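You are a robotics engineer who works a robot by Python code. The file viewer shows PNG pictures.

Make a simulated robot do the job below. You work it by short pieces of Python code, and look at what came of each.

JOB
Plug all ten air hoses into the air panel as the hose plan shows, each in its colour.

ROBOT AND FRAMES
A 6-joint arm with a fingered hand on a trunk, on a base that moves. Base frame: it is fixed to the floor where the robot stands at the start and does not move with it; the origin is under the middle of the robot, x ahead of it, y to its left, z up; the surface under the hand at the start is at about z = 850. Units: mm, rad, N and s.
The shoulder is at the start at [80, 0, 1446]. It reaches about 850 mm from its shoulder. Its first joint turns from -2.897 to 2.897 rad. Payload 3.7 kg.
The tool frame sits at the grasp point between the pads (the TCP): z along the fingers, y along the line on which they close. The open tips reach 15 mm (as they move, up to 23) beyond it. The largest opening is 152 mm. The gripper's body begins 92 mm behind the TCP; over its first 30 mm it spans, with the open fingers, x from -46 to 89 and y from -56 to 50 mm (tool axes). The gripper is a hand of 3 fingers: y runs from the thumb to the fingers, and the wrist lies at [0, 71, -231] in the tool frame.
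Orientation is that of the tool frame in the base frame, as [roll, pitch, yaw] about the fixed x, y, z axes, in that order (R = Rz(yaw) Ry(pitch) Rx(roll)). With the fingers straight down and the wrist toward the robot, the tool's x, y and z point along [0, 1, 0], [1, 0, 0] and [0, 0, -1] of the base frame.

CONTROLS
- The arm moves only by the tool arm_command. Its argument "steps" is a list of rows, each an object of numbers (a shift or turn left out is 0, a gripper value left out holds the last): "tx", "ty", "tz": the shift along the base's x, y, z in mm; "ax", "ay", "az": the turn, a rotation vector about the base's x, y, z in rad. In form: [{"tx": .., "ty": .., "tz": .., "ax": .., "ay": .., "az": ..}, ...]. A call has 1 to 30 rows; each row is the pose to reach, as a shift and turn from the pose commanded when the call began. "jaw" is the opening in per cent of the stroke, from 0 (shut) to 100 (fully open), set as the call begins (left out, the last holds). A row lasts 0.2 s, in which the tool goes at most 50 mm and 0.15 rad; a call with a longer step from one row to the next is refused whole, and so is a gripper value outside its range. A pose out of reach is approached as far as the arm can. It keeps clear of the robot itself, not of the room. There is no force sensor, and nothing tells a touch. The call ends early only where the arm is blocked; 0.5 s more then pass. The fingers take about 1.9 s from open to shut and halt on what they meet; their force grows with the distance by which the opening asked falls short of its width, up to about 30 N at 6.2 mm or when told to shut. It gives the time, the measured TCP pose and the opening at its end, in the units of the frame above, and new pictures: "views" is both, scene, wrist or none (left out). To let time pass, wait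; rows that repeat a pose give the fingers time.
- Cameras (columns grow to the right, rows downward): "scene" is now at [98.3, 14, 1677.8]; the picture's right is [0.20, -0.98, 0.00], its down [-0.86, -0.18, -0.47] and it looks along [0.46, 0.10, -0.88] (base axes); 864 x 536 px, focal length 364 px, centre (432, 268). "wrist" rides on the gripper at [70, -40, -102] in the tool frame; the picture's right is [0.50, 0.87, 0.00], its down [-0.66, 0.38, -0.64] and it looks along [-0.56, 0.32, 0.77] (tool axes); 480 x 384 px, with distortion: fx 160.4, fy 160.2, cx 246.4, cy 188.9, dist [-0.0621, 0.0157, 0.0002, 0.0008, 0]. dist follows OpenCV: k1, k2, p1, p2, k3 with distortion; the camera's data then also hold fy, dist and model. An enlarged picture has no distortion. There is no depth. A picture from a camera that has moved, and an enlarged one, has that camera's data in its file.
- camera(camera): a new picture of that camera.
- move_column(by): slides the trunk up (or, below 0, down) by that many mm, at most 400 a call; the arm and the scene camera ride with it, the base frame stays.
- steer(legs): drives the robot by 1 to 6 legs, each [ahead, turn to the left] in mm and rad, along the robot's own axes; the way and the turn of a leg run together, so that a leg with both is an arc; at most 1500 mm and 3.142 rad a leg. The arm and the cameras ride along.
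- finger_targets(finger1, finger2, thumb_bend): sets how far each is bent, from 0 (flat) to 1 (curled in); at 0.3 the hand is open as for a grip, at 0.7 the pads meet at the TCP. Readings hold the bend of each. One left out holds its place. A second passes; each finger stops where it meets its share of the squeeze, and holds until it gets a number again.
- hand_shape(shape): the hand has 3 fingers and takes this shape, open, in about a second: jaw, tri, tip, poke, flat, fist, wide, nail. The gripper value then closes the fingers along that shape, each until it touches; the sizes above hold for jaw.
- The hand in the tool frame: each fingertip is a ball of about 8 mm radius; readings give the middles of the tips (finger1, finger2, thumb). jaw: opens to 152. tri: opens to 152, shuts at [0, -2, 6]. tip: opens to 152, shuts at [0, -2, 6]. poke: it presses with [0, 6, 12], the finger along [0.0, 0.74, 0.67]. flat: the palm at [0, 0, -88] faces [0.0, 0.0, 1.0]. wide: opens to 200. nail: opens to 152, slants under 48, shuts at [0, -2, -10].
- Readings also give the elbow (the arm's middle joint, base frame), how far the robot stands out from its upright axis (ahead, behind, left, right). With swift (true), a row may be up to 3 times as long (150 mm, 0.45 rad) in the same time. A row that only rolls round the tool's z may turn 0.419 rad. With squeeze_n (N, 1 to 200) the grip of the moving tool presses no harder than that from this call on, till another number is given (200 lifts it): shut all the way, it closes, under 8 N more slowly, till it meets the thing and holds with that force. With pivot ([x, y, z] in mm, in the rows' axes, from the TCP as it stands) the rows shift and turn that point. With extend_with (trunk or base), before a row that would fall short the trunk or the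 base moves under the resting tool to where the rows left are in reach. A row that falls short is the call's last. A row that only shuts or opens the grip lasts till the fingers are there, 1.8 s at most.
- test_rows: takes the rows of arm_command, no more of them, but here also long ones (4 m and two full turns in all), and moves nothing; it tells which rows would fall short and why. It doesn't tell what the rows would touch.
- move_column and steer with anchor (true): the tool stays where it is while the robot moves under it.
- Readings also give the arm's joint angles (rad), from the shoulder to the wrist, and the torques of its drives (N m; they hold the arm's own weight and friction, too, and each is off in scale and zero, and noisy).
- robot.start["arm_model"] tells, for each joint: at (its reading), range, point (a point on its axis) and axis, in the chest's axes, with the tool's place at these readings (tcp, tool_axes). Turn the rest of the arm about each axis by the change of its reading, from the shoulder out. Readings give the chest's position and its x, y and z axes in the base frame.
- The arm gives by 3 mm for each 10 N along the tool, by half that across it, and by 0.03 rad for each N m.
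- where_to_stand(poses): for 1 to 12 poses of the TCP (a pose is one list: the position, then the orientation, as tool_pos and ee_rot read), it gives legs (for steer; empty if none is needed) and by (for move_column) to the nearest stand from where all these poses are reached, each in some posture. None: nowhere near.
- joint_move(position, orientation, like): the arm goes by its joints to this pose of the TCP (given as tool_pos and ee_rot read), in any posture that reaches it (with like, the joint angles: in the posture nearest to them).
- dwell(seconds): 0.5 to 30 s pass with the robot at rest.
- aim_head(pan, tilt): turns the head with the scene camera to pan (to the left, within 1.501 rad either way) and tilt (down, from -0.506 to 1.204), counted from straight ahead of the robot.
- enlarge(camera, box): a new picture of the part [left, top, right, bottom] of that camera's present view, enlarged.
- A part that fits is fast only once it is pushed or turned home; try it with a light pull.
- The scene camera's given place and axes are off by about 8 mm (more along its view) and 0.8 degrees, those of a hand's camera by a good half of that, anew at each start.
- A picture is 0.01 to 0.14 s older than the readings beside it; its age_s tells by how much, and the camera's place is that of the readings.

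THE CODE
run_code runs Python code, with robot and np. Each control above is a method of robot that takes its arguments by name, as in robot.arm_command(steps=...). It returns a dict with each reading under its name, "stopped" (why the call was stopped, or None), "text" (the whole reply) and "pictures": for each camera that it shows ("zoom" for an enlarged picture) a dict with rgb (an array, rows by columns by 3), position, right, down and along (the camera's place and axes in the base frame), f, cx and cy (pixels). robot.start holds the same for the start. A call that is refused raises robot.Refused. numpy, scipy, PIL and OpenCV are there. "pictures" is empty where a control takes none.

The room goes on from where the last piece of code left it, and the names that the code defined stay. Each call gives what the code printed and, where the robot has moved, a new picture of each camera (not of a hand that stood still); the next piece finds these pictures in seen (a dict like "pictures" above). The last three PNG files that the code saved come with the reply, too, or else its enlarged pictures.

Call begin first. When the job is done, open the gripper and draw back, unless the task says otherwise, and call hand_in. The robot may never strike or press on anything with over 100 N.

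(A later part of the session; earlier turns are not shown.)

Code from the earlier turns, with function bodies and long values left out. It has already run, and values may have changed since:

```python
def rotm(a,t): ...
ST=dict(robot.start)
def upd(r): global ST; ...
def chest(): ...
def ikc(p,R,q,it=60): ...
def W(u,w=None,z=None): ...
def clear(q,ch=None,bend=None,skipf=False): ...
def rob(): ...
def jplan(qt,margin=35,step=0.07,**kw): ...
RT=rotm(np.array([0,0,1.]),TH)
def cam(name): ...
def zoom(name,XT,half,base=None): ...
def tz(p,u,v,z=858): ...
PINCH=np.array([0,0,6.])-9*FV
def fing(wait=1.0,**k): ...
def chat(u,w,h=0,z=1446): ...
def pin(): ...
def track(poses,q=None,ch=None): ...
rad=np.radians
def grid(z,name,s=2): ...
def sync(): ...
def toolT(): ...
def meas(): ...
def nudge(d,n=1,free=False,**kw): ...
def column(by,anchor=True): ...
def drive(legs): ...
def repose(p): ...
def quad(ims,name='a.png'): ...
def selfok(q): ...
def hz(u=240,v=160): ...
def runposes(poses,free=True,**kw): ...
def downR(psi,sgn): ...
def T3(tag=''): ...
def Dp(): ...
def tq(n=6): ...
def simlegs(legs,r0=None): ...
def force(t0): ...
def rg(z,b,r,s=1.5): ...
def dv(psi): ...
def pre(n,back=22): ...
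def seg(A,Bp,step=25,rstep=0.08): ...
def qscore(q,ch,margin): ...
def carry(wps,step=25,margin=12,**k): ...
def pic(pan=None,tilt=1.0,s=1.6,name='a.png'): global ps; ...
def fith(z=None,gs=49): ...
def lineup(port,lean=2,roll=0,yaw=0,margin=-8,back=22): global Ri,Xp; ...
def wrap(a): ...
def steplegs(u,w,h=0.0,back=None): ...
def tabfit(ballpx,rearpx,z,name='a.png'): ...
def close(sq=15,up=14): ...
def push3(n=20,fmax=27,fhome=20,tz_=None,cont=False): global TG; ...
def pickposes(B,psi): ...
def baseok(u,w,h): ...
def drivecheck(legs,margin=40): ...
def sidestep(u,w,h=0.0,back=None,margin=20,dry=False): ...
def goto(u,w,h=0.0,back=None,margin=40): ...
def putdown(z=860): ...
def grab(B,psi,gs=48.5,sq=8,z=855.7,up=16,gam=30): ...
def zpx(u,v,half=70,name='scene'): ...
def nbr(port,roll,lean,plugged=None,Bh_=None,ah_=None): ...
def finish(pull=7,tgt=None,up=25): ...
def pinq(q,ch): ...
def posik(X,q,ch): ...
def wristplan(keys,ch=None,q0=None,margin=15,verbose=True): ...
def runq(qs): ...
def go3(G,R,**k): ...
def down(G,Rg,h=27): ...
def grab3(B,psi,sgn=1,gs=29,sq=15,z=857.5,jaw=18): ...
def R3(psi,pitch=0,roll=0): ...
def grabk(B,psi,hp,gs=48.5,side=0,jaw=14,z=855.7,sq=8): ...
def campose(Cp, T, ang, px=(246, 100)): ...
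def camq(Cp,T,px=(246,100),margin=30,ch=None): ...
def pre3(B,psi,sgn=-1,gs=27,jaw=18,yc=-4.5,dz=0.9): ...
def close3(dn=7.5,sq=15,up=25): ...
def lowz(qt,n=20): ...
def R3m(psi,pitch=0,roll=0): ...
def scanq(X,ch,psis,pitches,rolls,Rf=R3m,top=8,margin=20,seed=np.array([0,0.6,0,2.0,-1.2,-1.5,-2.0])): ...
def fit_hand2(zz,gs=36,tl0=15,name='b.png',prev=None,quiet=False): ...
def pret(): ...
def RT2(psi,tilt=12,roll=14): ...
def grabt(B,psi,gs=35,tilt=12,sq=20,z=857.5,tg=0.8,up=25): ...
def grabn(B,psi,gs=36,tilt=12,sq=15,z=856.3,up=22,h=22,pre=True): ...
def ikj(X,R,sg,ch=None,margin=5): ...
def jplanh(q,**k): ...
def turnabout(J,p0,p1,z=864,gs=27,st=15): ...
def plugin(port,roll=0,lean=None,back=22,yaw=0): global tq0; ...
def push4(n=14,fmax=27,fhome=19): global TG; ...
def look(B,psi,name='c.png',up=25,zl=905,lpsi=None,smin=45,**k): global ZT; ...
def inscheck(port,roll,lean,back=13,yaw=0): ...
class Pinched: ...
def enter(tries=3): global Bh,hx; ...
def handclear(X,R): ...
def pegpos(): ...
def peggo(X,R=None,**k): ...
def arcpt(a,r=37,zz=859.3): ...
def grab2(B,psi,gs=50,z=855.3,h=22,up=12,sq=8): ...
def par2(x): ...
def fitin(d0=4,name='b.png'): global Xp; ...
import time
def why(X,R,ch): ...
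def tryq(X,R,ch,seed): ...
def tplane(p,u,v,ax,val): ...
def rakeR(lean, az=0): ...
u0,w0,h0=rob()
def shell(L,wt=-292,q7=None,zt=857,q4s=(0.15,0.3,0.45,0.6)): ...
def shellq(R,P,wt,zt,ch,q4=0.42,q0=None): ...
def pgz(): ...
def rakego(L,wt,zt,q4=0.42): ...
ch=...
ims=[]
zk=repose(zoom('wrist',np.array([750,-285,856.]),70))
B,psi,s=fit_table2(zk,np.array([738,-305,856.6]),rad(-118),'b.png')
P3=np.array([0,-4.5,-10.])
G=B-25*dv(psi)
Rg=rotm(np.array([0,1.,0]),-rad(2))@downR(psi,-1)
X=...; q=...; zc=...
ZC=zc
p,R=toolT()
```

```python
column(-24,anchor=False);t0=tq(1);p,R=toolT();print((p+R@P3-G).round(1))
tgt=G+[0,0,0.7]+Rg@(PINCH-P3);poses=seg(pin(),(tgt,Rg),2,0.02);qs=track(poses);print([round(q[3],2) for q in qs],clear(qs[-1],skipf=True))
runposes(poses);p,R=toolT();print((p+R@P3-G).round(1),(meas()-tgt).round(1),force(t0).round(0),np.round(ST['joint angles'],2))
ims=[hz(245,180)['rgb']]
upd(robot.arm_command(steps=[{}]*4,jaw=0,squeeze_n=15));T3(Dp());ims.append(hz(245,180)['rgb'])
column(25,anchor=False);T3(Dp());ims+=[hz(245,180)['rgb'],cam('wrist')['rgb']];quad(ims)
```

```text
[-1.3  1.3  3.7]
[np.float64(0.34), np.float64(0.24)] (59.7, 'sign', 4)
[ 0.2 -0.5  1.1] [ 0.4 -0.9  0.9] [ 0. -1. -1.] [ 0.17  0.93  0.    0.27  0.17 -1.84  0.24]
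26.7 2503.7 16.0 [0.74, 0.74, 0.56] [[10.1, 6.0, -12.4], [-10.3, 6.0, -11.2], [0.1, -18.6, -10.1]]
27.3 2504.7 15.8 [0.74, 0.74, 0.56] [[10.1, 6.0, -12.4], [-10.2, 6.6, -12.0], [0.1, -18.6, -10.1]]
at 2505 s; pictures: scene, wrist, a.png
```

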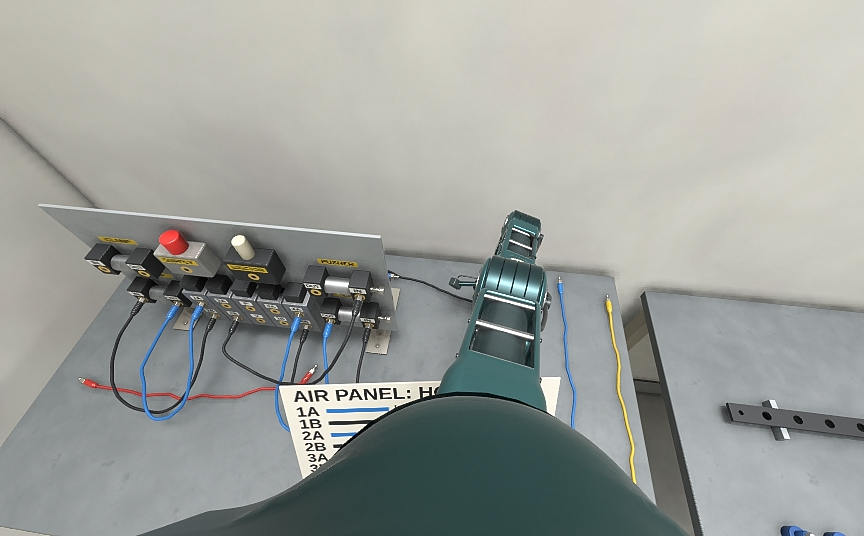

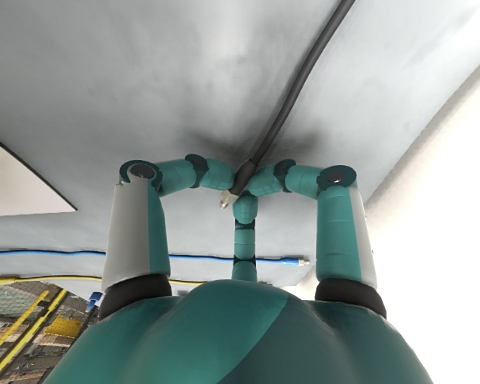

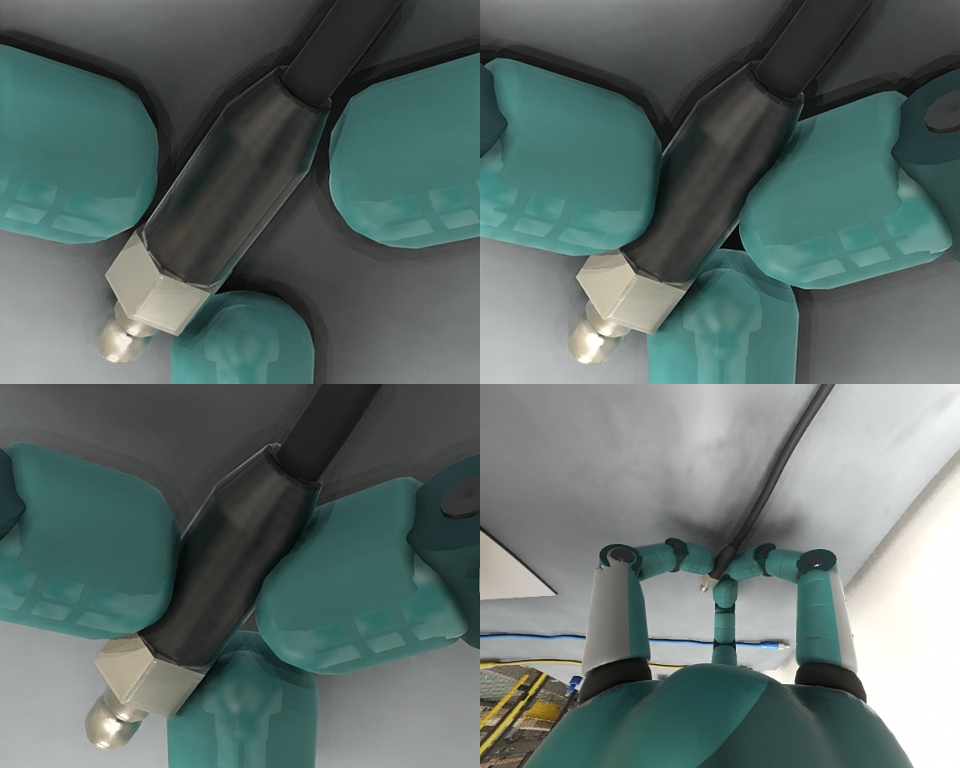

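```python
column(1472-ST['chest position'][2],anchor=False);print(pin()[0].round(),np.round(ST['joint angles'],2))
FWD=np.array([-1.,0,0])
for s7 in (1,-1):
    try:
        print(s7);qs=wristplan([((800,-320,1050),(0.1,-1.65,0.25+0.15*s7)),((830,-370,1200),(0,-1.5,0.2+0.6*s7)),((820,-430,1340),(0,-1.5,1.1*s7)),((760,-480,1440),(0,-1.7,1.35*s7))])
    except AssertionError as e: print(e)
```

```text
[ 744. -285.  944.] [ 0.17  0.91  0.    0.3   0.18 -1.86  0.24]
1
('pos', array([ 800., -320., 1050.]), np.float64(0.6666666666666666), np.float64(22.202978486740825), array([ 0.17,  1.12,  0.  ,  0.08,  0.12, -1.72,  0.35]))
-1
('pos', array([ 800., -320., 1050.]), np.float64(0.6666666666666666), np.float64(26.692563966801078), array([ 0.2 ,  1.12,  0.  ,  0.08,  0.12, -1.72,  0.15]))
at 2506 s; pictures: scene, wrist
```

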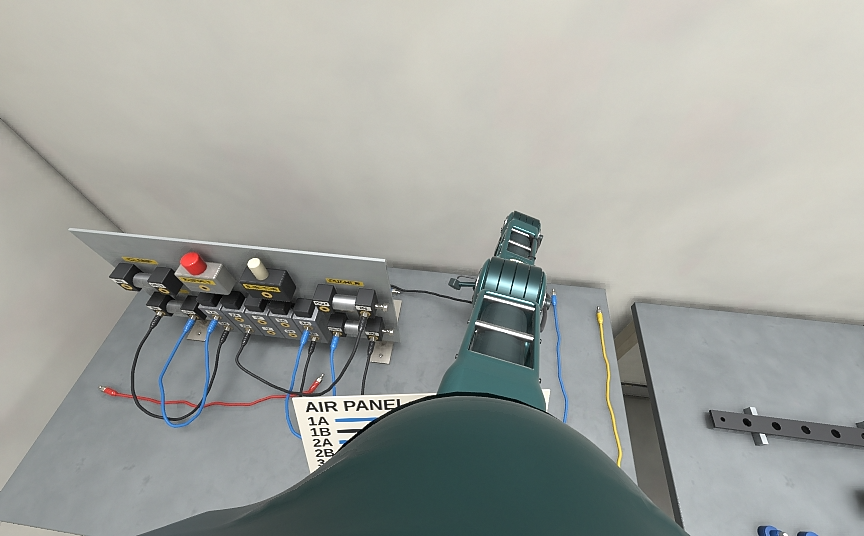

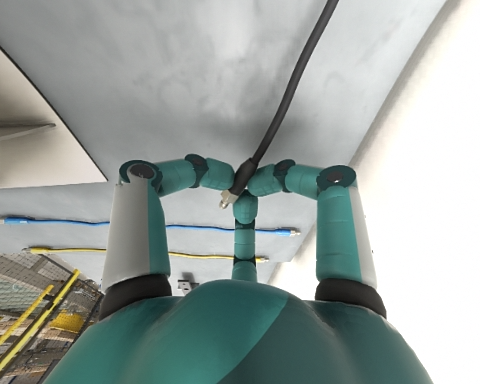

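```python
q1=np.array([0.2,0.92,0,0.62,0.15,-1.85,0.24]);print(pinq(q1,chest())[0].round(),clear(q1))
for s7 in (1,-1):
    try:
        print(s7);qs=wristplan([((830,-360,1180),(0,-1.7,0.2+0.5*s7)),((820,-430,1330),(0,-1.7,1.1*s7)),((770,-480,1440),(0,-1.8,1.35*s7))],q0=q1)
    except AssertionError as e: print(e)
```

```text
[ 846. -323. 1017.] (117.1, 'wallB', 12)
1
('pos', array([ 830., -360., 1180.]), np.float64(0.5714285714285714), np.float64(18.079873901883996), array([ 0.17,  1.3 ,  0.  ,  0.08,  0.06, -1.76,  0.5 ]))
-1
('pos', array([ 830., -360., 1180.]), np.float64(0.5714285714285714), np.float64(29.767144307599303), array([ 0.25,  1.29,  0.  ,  0.08,  0.06, -1.76, -0.07]))
at 2506 s; pictures: none, as the robot has not moved
```

```python
def show(q,ch=None):
    ch=ch or chest();X,R=pinq(np.array(q,float),ch);f=R@FWD
    print(np.round(q,2),X.round(),'psi %.0f elev %.0f'%(np.degrees(np.arctan2(f[1],f[0])),np.degrees(np.arcsin(f[2]))),'tz',R[:,2].round(2),clear(np.array(q,float),ch),selfok(np.array(q,float)))
for s7 in (1,-1):
  for q in ([0.2,0.92,0,0.55,0.15,-1.9,0.24],[0.22,0.88,0,1.0,0.1,-1.97,0.24+0.3*s7],[0.3,0.8,0,1.5,0.0,-1.97,0.8*s7],[0.4,0.75,0,1.9,0.0,-1.97,1.2*s7],[0.48,0.72,0,2.2,0.0,-1.97,1.45*s7]):
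    show(q)
```

```text
[ 0.2   0.92  0.    0.55  0.15 -1.9   0.24] [ 815. -317. 1000.] psi -115 elev -3 tz [ 0.24 -0.06 -0.97] (126.2, 'sign', 4) True
[ 0.22  0.88  0.    1.    0.1  -1.97  0.54] [ 867. -376. 1102.] psi -132 elev -2 tz [ 0.42 -0.34 -0.84] (91.8, 'wallB', 12) True
[ 0.3   0.8   0.    1.5   0.   -1.97  0.8 ] [ 854. -462. 1220.] psi -152 elev -13 tz [ 0.5  -0.64 -0.58] (82.9, 'sign', 4) True
[ 0.4   0.75  0.    1.9   0.   -1.97  1.2 ] [ 782. -516. 1307.] psi -177 elev -36 tz [ 0.37 -0.81 -0.45] (64.5, 'sign', 4) True
[ 0.48  0.72  0.    2.2   0.   -1.97  1.45] [ 713. -536. 1363.] psi 164 elev -54 tz [ 0.29 -0.88 -0.38] (54.7, 'sign', 4) True
[ 0.2   0.92  0.    0.55  0.15 -1.9   0.24] [ 815. -317. 1000.] psi -115 elev -3 tz [ 0.24 -0.06 -0.97] (126.2, 'sign', 4) True
[ 0.22  0.88  0.    1.    0.1  -1.97 -0.06] [ 892. -332. 1105.] psi -98 elev -6 tz [ 0.58  0.   -0.81] (93.4, 'wallB', 12) True
[ 0.3   0.8   0.    1.5   0.   -1.97 -0.8 ] [ 898. -349. 1223.] psi -63 elev 13 tz [ 0.78  0.24 -0.58] (82.9, 'sign', 4) True
[ 0.4   0.75  0.    1.9   0.   -1.97 -1.2 ] [ 852. -374. 1314.] psi -50 elev 36 tz [ 0.85  0.29 -0.45] (64.5, 'sign', 4) True
[ 0.48  0.72  0.    2.2   0.   -1.97 -1.45] [ 798. -390. 1373.] psi -40 elev 54 tz [ 0.89  0.25 -0.38] (54.7, 'sign', 4) True
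at 2506 s; pictures: none, as the robot has not moved
```

```python
WP=[[0.22,0.90,0,0.6,0.15,-1.97,0.2],[0.32,0.80,0,1.1,0.05,-1.97,-0.15],[0.46,0.76,0,1.55,-0.1,-1.97,-0.7],[0.60,0.80,0,1.9,-0.25,-1.97,-1.15],[0.74,0.90,0,2.15,-0.35,-1.95,-1.4]]
for q in WP: show(q)
def jcheck(WP,q=None,ch=None):
    q=np.array(ST['joint angles']) if q is None else np.array(q,float);out=[];worst=(1e9,)
    for t in WP:
        t=np.array(t,float);n=int(np.abs(t-q).max()/0.05)+1
        for s in np.linspace(0,1,n+1)[1:]:
            x=q+(t-q)*s;out.append(x);worst=min(worst,clear(x,ch));assert selfok(x),('self',x)
        q=t
    print('worst',worst);return out
qs=jcheck(WP)
```

```text
[ 0.22  0.9   0.    0.6   0.15 -1.97  0.2 ] [ 804. -322. 1003.] psi -114 elev -3 tz [ 0.21 -0.03 -0.98] (118.6, 'sign', 4) True
[ 0.32  0.8   0.    1.1   0.05 -1.97 -0.15] [ 864. -391. 1089.] psi -99 elev -3 tz [ 0.59 -0.05 -0.8 ] (82.1, 'sign', 4) True
[ 0.46  0.76  0.    1.55 -0.1  -1.97 -0.7 ] [ 855. -470. 1215.] psi -81 elev 16 tz [ 0.81 -0.05 -0.59] (66.0, 'sign', 4) True
[ 0.6   0.8   0.    1.9  -0.25 -1.97 -1.15] [ 794. -541. 1341.] psi -75 elev 41 tz [ 0.88 -0.16 -0.45] (75.3, 'sign', 4) True
[ 0.74  0.9   0.    2.15 -0.35 -1.95 -1.4 ] [ 712. -596. 1463.] psi -81 elev 62 tz [ 0.89 -0.37 -0.27] (108.4, 'sign', 4) True
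worst (66.0, 'sign', 4)
at 2506 s; pictures: none, as the robot has not moved
```

```python
WP=[[0.22,0.88,0,0.6,0.15,-1.97,0.2],[0.34,0.73,0,1.15,0.05,-1.97,-0.1],[0.48,0.70,0,1.6,-0.1,-1.97,-0.7]]
for q in WP: show(q)
runq(jcheck(WP));T3(Dp())
```

```text
[ 0.22  0.88  0.    0.6   0.15 -1.97  0.2 ] [ 794. -320.  992.] psi -114 elev -3 tz [ 0.19 -0.03 -0.98] (112.0, 'sign', 4) True
[ 0.34  0.73  0.    1.15  0.05 -1.97 -0.1 ] [ 841. -400. 1064.] psi -103 elev -3 tz [ 0.57 -0.09 -0.82] (60.2, 'sign', 4) True
[ 0.48  0.7   0.    1.6  -0.1  -1.97 -0.7 ] [ 838. -474. 1196.] psi -82 elev 15 tz [ 0.8  -0.06 -0.59] (49.6, 'sign', 4) True
worst (49.6, 'sign', 4)
26.8 2513.6 15.7 [0.75, 0.74, 0.56] [[8.4, 5.3, -12.3], [-10.3, 5.9, -13.0], [0.1, -18.6, -10.1]]
at 2514 s; pictures: scene, wrist
```

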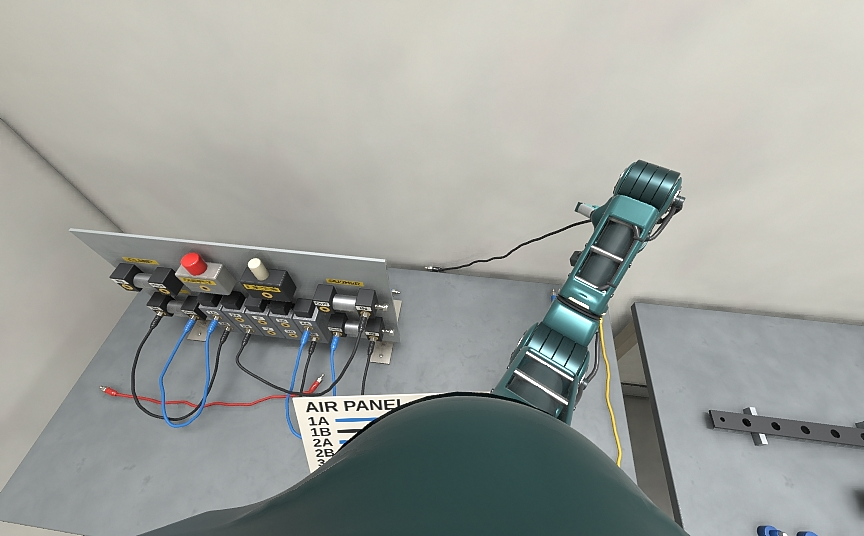

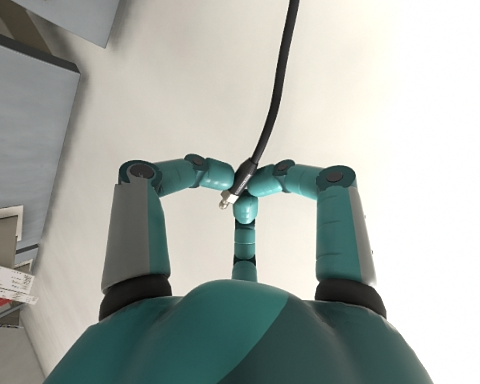

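```python
WP=[[0.52,0.70,0,1.95,-0.2,-1.97,-1.15],[0.58,0.80,0,2.25,-0.3,-1.97,-1.4],[0.62,0.86,0,2.3,-0.33,-1.97,-1.45]]
for q in WP: show(q)
runq(jcheck(WP));upd(robot.dwell(seconds=2));T3(Dp());upd(robot.aim_head(pan=-0.1,tilt=0.95))
```

```text
[ 0.52  0.7   0.    1.95 -0.2  -1.97 -1.15] [ 807. -481. 1300.] psi -67 elev 38 tz [ 0.88 -0.03 -0.48] (50.2, 'sign', 4) True
[ 0.58  0.8   0.    2.25 -0.3  -1.97 -1.4 ] [ 754. -503. 1432.] psi -68 elev 61 tz [ 0.95 -0.17 -0.28] (76.0, 'sign', 4) True
[ 0.62  0.86  0.    2.3  -0.33 -1.97 -1.45] [ 732. -521. 1473.] psi -74 elev 67 tz [ 0.95 -0.24 -0.21] (93.1, 'sign', 4) True
worst (50.2, 'sign', 4)
26.8 2520.3 15.7 [0.75, 0.75, 0.56] [[9.3, 5.6, -13.7], [-10.3, 5.9, -13.0], [0.1, -18.6, -10.1]]
at 2522 s; pictures: scene, wrist
```

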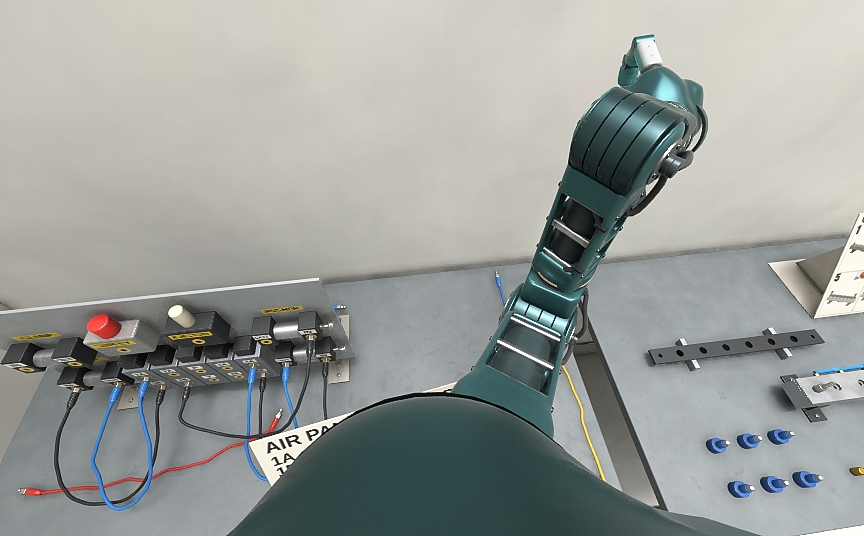

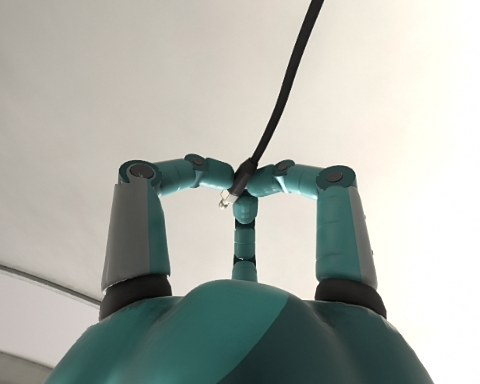

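```python
legs=[[-450,0.0]];drivecheck(legs,30);r=drive(legs);print(rob().round(3),r['stopped'],pin()[0].round());upd(robot.dwell(seconds=1.5));T3(Dp())
upd(robot.aim_head(pan=0.0,tilt=0.8))
```

```text
[-247.531 -211.635   -0.014] None [ 274. -523. 1473.]
26.8 2529.3 15.7 [0.75, 0.75, 0.56] [[9.3, 5.6, -13.7], [-10.3, 5.9, -13.0], [0.1, -18.6, -10.1]]
at 2530 s; pictures: scene, wrist
```

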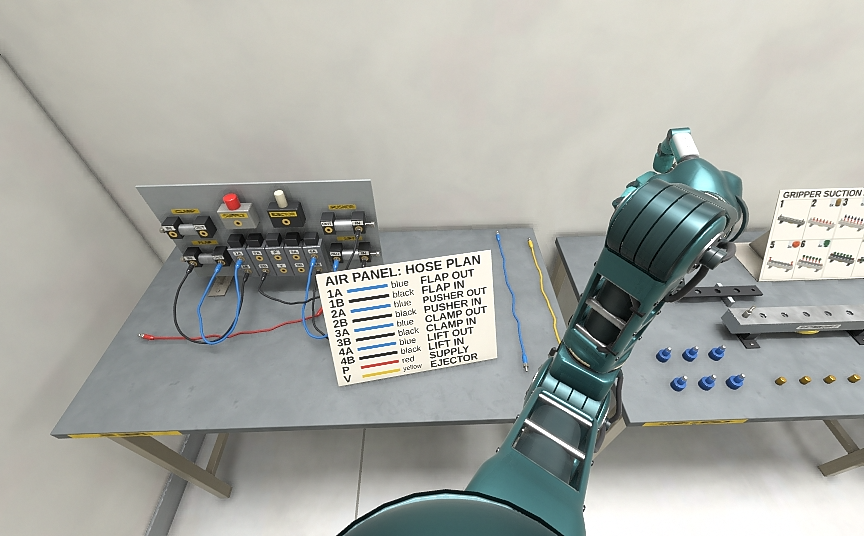

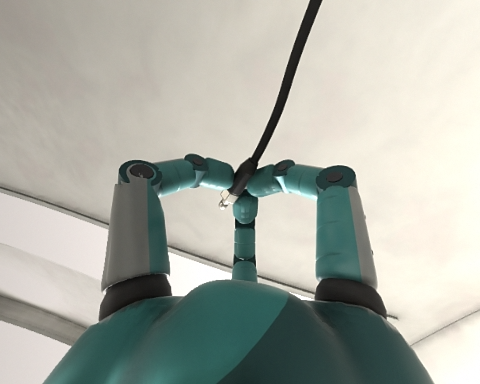

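```python
def aturn(h,dry=False):
    u,w,h0_=rob();legs=[[0,wrap(h-h0_)]];q=np.array(ST['joint angles']);z=ST['chest position'][2];p,R=toolT();m=9
    for uu,ww,hh in simlegs(legs):
        baseok(uu,ww,hh);ch=chat(uu,ww,hh,z);q=track([(p,R)],q,ch)[0];m=min(m,qscore(q,ch,20));assert m>0.02,('arm',hh,q.round(2),clear(q,ch),selfok(q))
    print('end q',q.round(2),m)
    if dry: return
    r=upd(robot.steer(legs=[[0.0,float(legs[0][1])]],anchor=True));sync();print('rob',rob().round(2),'hand',pin()[0].round(),r['stopped'])
runq(jcheck([[0.45,0.84,0,2.32,-0.33,-1.88,-1.45]]));print(pin()[0].round())
aturn(np.pi/2,dry=True)
```

```text
worst (372.4, 'sign', 4)
resync [ 4.4 -2.6  2.1]
[ 325. -447. 1491.]
end q [ 2.12  0.95  0.    1.81 -0.24 -1.5  -1.35] 0.1660719664828858
at 2535 s; pictures: scene, wrist
```

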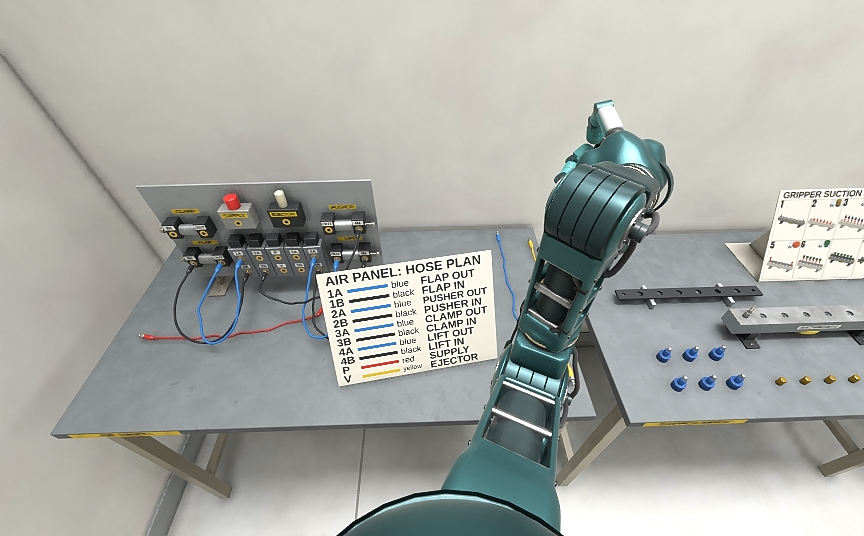

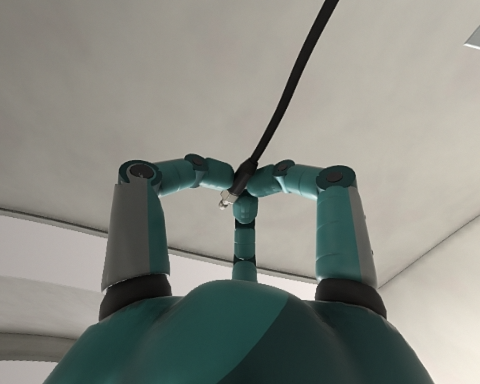

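```python
aturn(np.pi/2);nudge([-40,0,0],3)
legs=[[560,0.0]];drivecheck(legs,30);r=drive(legs);print(rob().round(3),r['stopped'],pin()[0].round());upd(robot.dwell(seconds=1.5));T3(Dp())
aturn(0.0)
```

```text
end q [ 2.12  0.95  0.    1.81 -0.24 -1.5  -1.35] 0.1660719664828858
rob [-245.08 -208.95    1.58] hand [ 329. -438. 1489.] None
[-249.747  333.054    1.58 ] None [ 281.  106. 1492.]
25.1 2557.3 15.6 [0.75, 0.75, 0.56] [[9.3, 5.6, -13.7], [-8.8, 4.7, -13.2], [0.1, -18.6, -10.1]]
Traceback (most recent call last):
  File "code419", line 3, in <module>
    aturn(0.0)
    ~~~~~^^^^^
  File "code418", line 4, in aturn
    baseok(uu,ww,hh);ch=chat(uu,ww,hh,z);q=track([(p,R)],q,ch)[0];m=min(m,qscore(q,ch,20));assert m>0.02,('arm',hh,q.round(2),clear(q,ch),selfok(q))
                                                                                                  ^^^^^^
AssertionError: ('arm', np.float64(0.0831789473684201), array([ 0.61,  0.85,  0.  ,  2.42, -0.27, -2.  , -1.48]), (368.0, 'sign', 4), np.True_)
at 2557 s; pictures: scene, wrist
```

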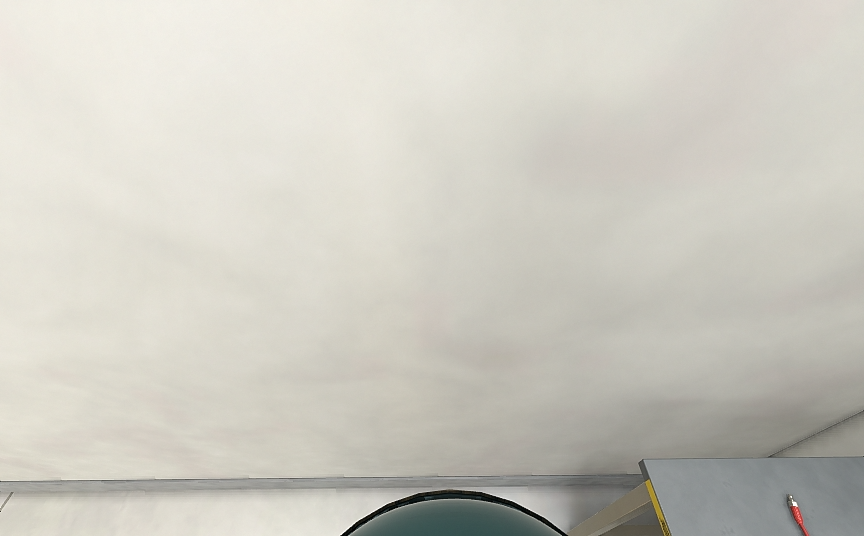

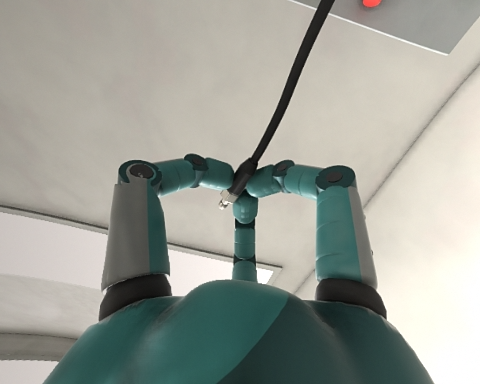

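```python
nudge([50,30,0],4);aturn(0.0);T3(Dp());grid(hz(245,180),'c.png',1)
upd(robot.aim_head(pan=0.0,tilt=0.9))
```

```text
end q [ 0.35  0.86  0.    2.31 -0.44 -1.89 -1.46] 0.1172700538866962
rob [-250.34  334.7     0.01] hand [ 333.  146. 1491.] None
25.1 2574.9 15.6 [0.75, 0.75, 0.56] [[9.3, 5.6, -13.7], [-8.8, 4.7, -13.2], [0.1, -18.6, -10.1]]
at 2576 s; pictures: scene, wrist, c.png
```

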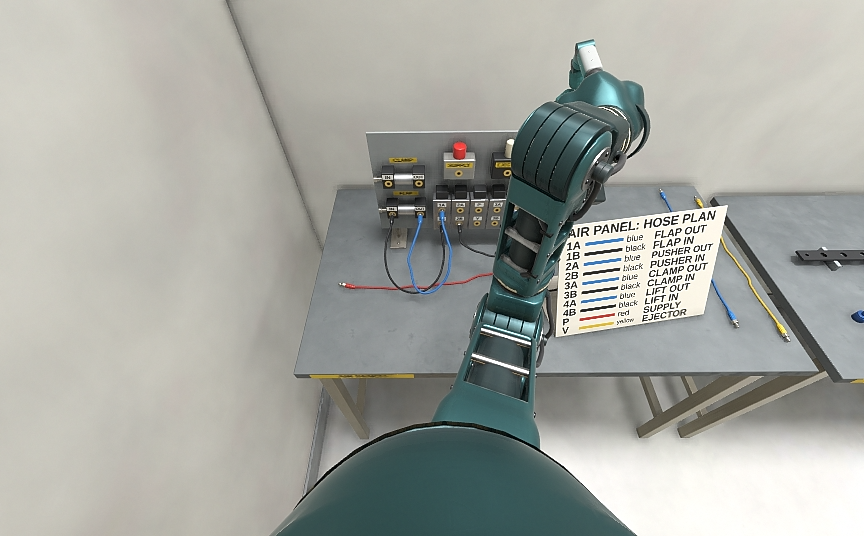

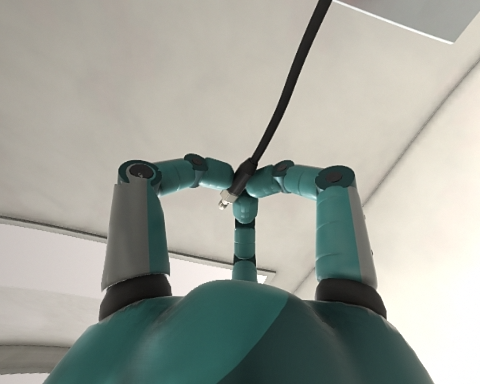

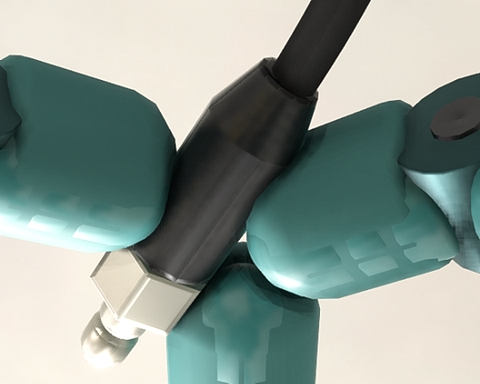

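```python
def bestq(X,psis,pitches,rolls,q,ch,Rf=R3m,margin=20,want=None):
    out=[]
    for ps_ in psis:
        for pt in pitches:
            for ro in rolls:
                R=Rf(ps_,pt,ro);c,C=ch;p=C.T@(W(np.array(X,float)-R@PINCH)-c);s=q.copy();s[0]=-np.arctan2(p[1],p[0]-80)
                qq,e=ikc(p,C.T@RT@R,s,40)
                if e<0.5:
                    m=qscore(qq,ch,margin)
                    if m>0.04:
                        cost=0.3*np.abs(qq-q).sum()-2*min(m,0.2)+abs(ps_-psis[0])*0.01+abs(pt-pitches[0])*0.015
                        out.append((cost,ps_,pt,ro,qq,m))
    if not out: return None
    return min(out,key=lambda a:a[0])
def keyplan(keys,q=None,ch=None,Rf=R3m):
    ch=ch or chest();q=np.array(ST['joint angles']) if q is None else q;WP=[]
    for X,psis,pitches,rolls in keys:
        b=bestq(X,psis,pitches,rolls,q,ch,Rf)
        if b is None: print('none',X);return WP
        q=b[4];WP.append(q);print(X,b[1:4],q.round(2),round(b[5],2))
    return WP
t_=time.time()
RO=range(0,181,20)
WP=keyplan([((330,350,1460),(-60,-30),(60,45),RO),((320,560,1420),(-60,-30,0),(60,45),RO),((318,560,1362),(-60,-30,0),(60,45),RO),((316,520,1335),(-70,-40),(55,40),RO),((318,420,1290),(-85,-60),(50,35),RO),((322,310,1200),(-85,-60),(40,25),RO)])
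print(time.time()-t_)
```

```text
(330, 350, 1460) (-60, 60, 100) [ 0.27  0.62  0.    2.41  0.31 -1.72 -1.14] 0.16
(320, 560, 1420) (-60, 60, 120) [-0.23  0.41  0.    2.26  0.13 -1.19 -1.12] 0.31
(318, 560, 1362) (-60, 60, 120) [-0.23  0.27  0.    2.19  0.15 -0.98 -1.15] 0.38
(316, 520, 1335) (-70, 55, 120) [-0.24  0.14  0.    2.23 -0.06 -0.9  -0.92] 0.34
(318, 420, 1290) (-85, 50, 120) [-0.11 -0.01  0.    2.21 -0.25 -0.75 -0.68] 0.36
(322, 310, 1200) (-85, 40, 100) [ 0.09 -0.07  0.    2.13 -0.23 -0.9  -0.55] 0.43
2.7494702339172363
at 2576 s; pictures: none, as the robot has not moved
```

```python
runq(jcheck(WP[:2]));upd(robot.dwell(seconds=2));T3(Dp());print(pin()[0].round())
z=zoom('scene',np.array([320,590,900.]),120);grid(z,'c.png',1)
```

```text
worst (230.3, 'wallL', 15)
27.3 2583.9 15.5 [0.75, 0.76, 0.56] [[7.8, 4.6, -13.9], [-8.5, 5.3, -13.4], [0.0, -20.3, -8.9]]
[ 320.  560. 1421.]
at 2584 s; pictures: scene, wrist, c.png
```

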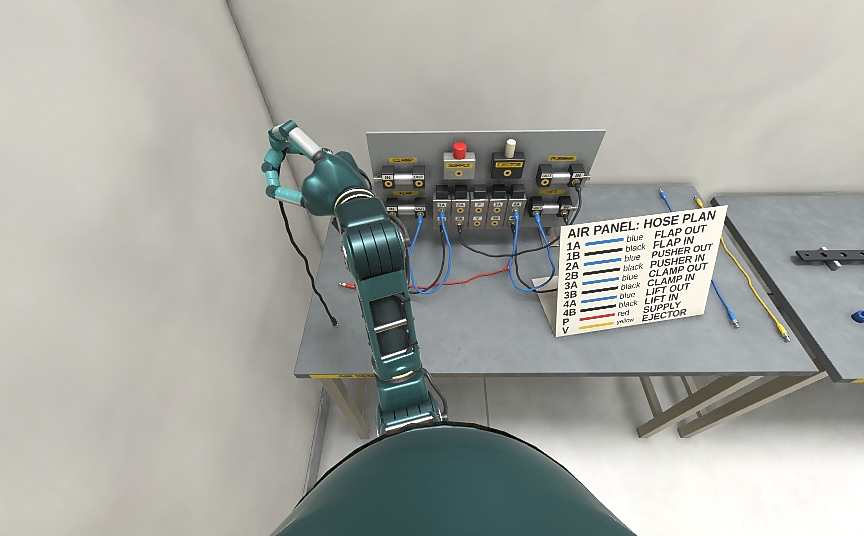

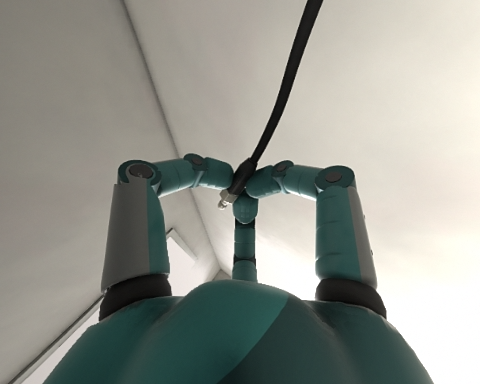

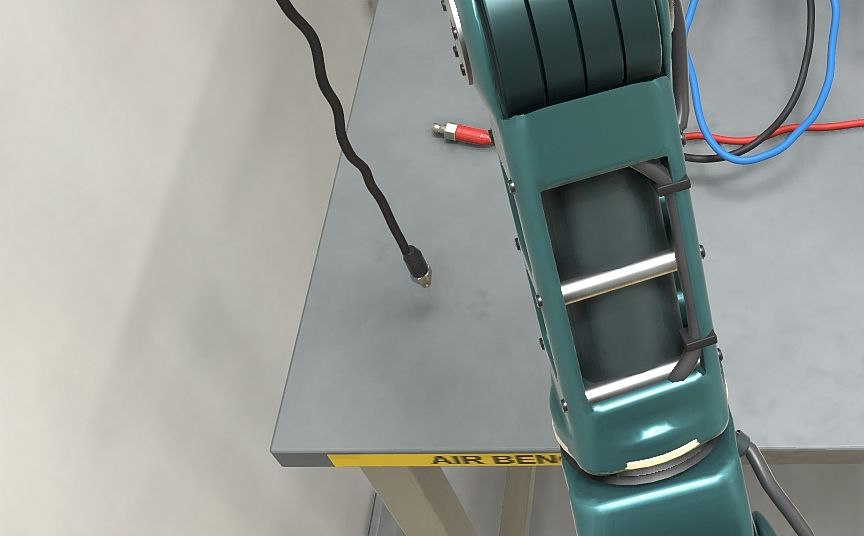

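```python
print(tz(z,415,305,850).round(),tz(z,427,285,903).round())
nudge([4,14,-45],5);upd(robot.dwell(seconds=1.0));nudge([0,0,-14],3);ims=[]
def sz(X,h=110): 
    z=zoom('scene',np.array(X,float),h);return z
ims.append(sz([320,560,880])['rgb'])
runq(jcheck(WP[3:4]));ims.append(sz([320,560,880])['rgb'])
runq(jcheck(WP[4:5]));ims.append(sz([320,560,880])['rgb'])
runq(jcheck(WP[5:6]));ims.append(sz([320,560,880])['rgb']);quad(ims);T3(Dp())
```

```text
[317. 613. 850.] [305. 591. 903.]
worst (225.8, 'wallL', 15)
worst (278.5, 'wallL', 12)
worst (235.6, 'table', 44)
27.3 2593.0 15.3 [0.76, 0.76, 0.56] [[8.4, 4.7, -14.2], [-8.5, 5.3, -13.4], [0.0, -20.3, -8.9]]
at 2593 s; pictures: scene, wrist, a.png
```

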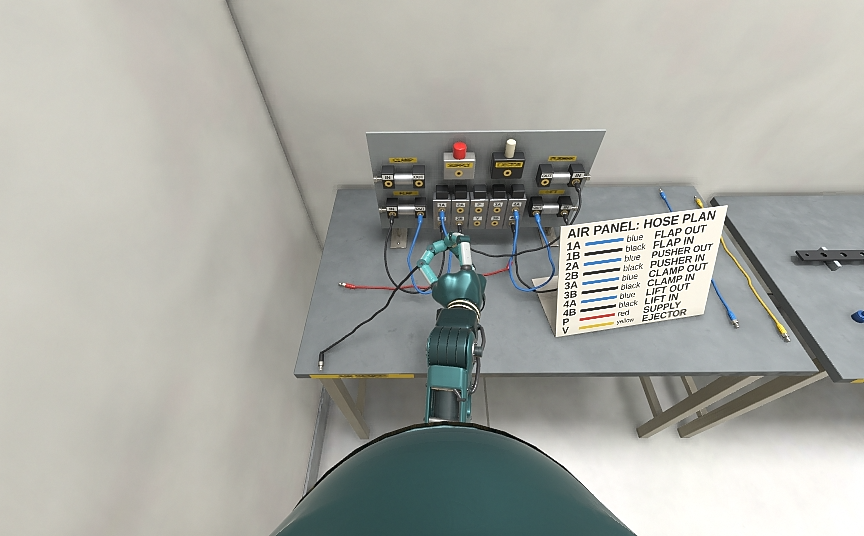

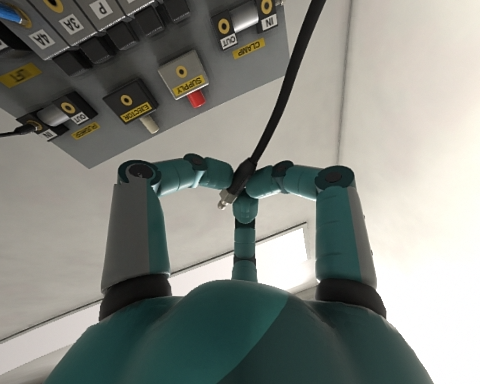

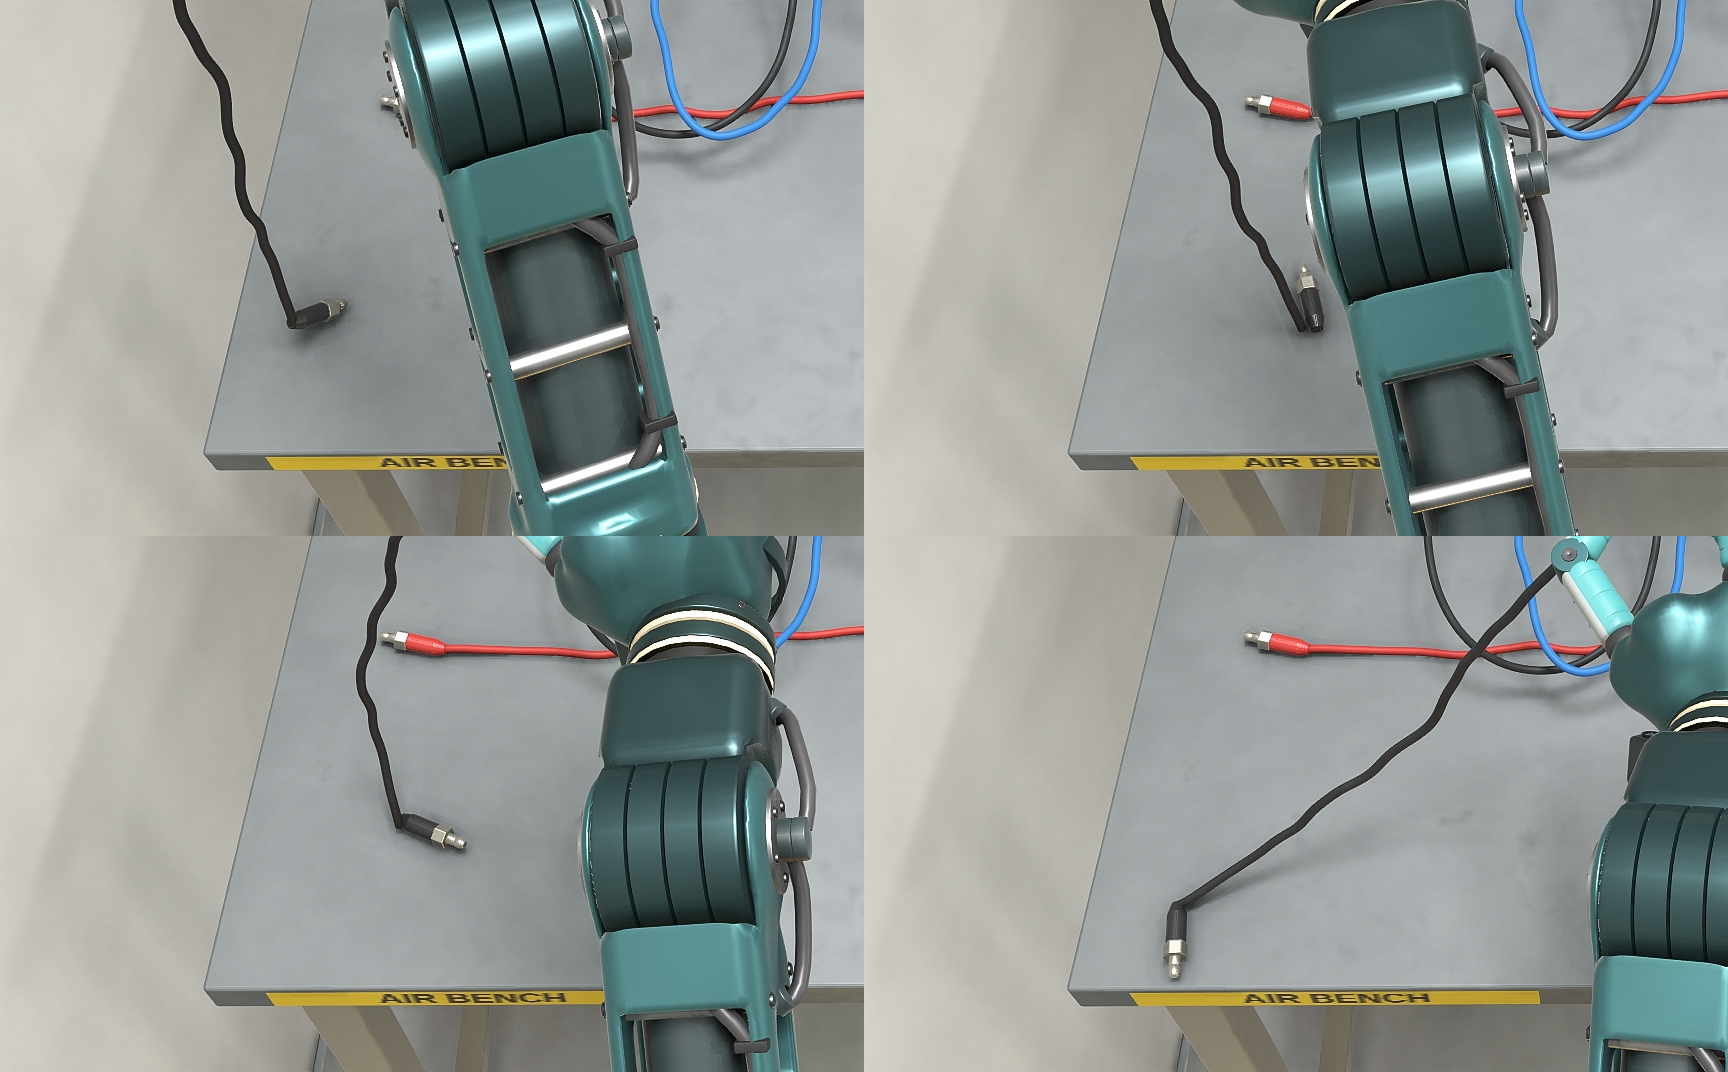

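```python
WP=keyplan([((385,222,1165),(-80,-60),(38,25),RO)])
runq(jcheck(WP));z=sz([320,520,880]);grid(z,'c.png',1);T3(Dp())
```

```text
(385, 222, 1165) (-80, 38, 80) [ 0.24  0.21  0.    1.9  -0.2  -1.2  -0.67] 0.67
worst (153.0, 'sign', 30)
27.3 2595.2 15.2 [0.76, 0.76, 0.56] [[8.4, 4.7, -14.2], [-8.5, 5.3, -13.4], [0.0, -20.3, -8.9]]
at 2595 s; pictures: scene, wrist, c.png
```

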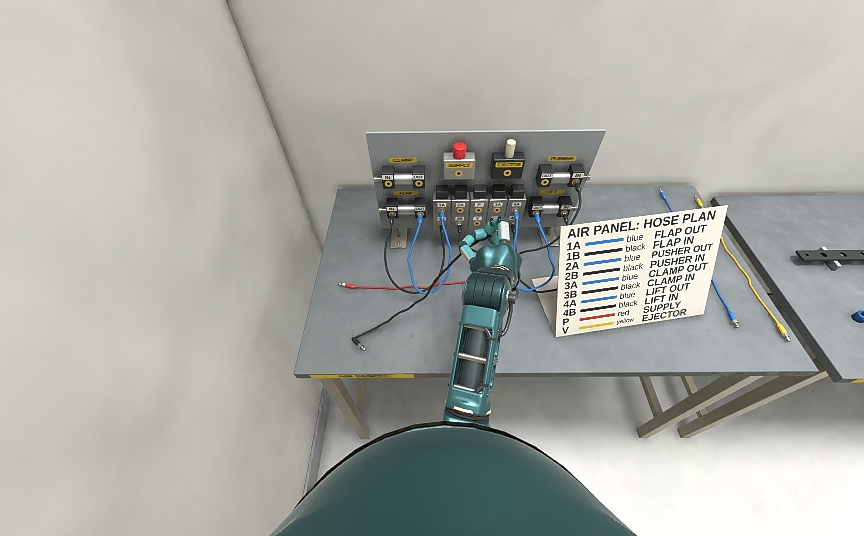

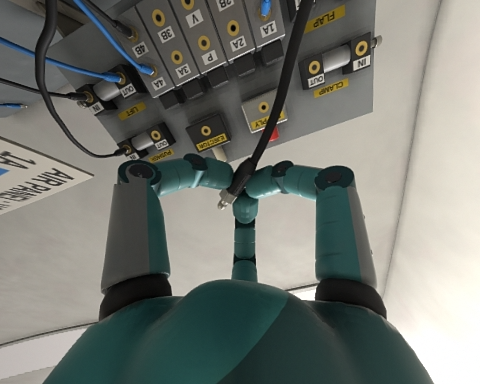

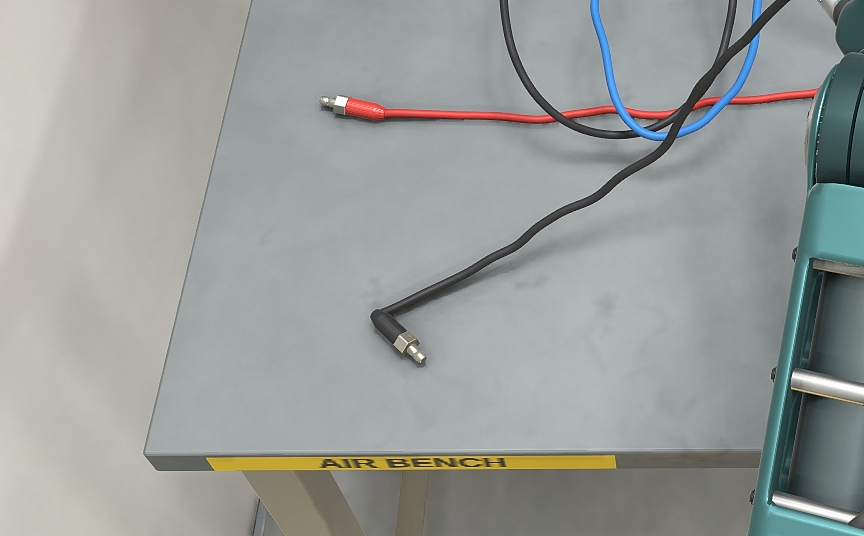

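```python
print(tz(z,378,315,855).round(),tz(z,420,358,856).round())
WP=keyplan([((372,180,1090),(-80,-60),(30,15),RO)]);runq(jcheck(WP))
ch=chat(-140,335,0,1380);p,R=toolT();q=track([(p,R)],np.array(ST['joint angles']),ch)[0];print(q.round(2),qscore(q,ch,20))
WP=keyplan([((360,140,990),(-75,-60),(18,10),range(0,91,10)),((350,125,910),(-70,-60),(6,0),range(0,51,5)),((345,122,870),(-65,-55),(0,),range(0,21,2))],q=q,ch=ch)
```

```text
[298. 558. 855.] [267. 526. 856.]
(372, 180, 1090) (-80, 30, 60) [ 0.26  0.29  0.    1.72 -0.3  -1.47 -0.56] 0.54
worst (126.4, 'sign', 33)
Traceback (most recent call last):
  File "code425", line 3, in <module>
    ch=chat(-140,335,0,1380);p,R=toolT();q=track([(p,R)],np.array(ST['joint angles']),ch)[0];print(q.round(2),qscore(q,ch,20))
                                           ~~~~~^^^^^^^^^^^^^^^^^^^^^^^^^^^^^^^^^^^^^^^^^
  File "code30", line 15, in track
    assert np.abs(q2-q).max()<0.6,('jump',q.round(2),q2.round(2))
           ^^^^^^^^^^^^^^^^^^^^^^
AssertionError: ('jump', array([ 0.25,  0.3 ,  0.  ,  1.72, -0.3 , -1.47, -0.56]), array([ 0.33,  0.18,  0.  ,  2.32, -0.26, -1.91, -0.76]))
at 2598 s; pictures: scene, wrist
```

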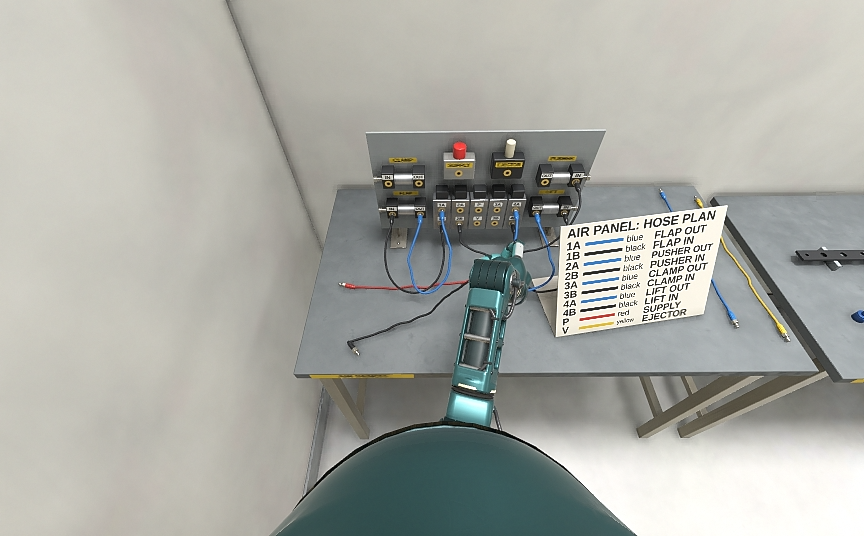

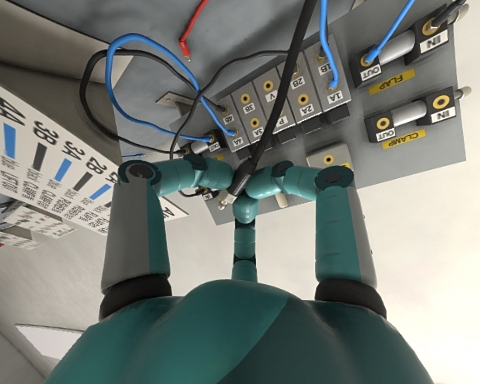

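```python
za=zoom('scene',np.array([480,150,930.]),110);wa=repose(cam('wrist'))
r=upd(robot.steer(legs=[[100.0,0.0]],anchor=True));sync();column(1385-ST['chest position'][2]);print(rob().round(2),pin()[0].round(),np.round(ST['joint angles'],2))
WP=keyplan([((360,150,990),(-75,-60),(18,10),range(0,91,10)),((345,130,910),(-70,-60),(6,0),range(0,51,5)),((335,125,870),(-65,-55),(0,),range(0,21,2))])
grid(wa,'b.png',2);grid(za,'c.png',1)
```

```text
[-148.14  337.49    0.02] [ 374.  182. 1091.] [ 0.34  0.18  0.    2.28 -0.27 -1.87 -0.75]
(360, 150, 990) (-75, 18, 50) [ 0.49  0.18  0.    1.99 -0.11 -1.83 -0.81] 0.18
(345, 130, 910) (-70, 6, 45) [ 0.63  0.24  0.    1.66  0.01 -1.77 -0.96] 0.24
(335, 125, 870) (-65, 0, 20) [ 0.5   0.46  0.    1.26 -0.29 -1.93 -0.99] 0.08
at 2603 s; pictures: scene, wrist, b.png, c.png
```

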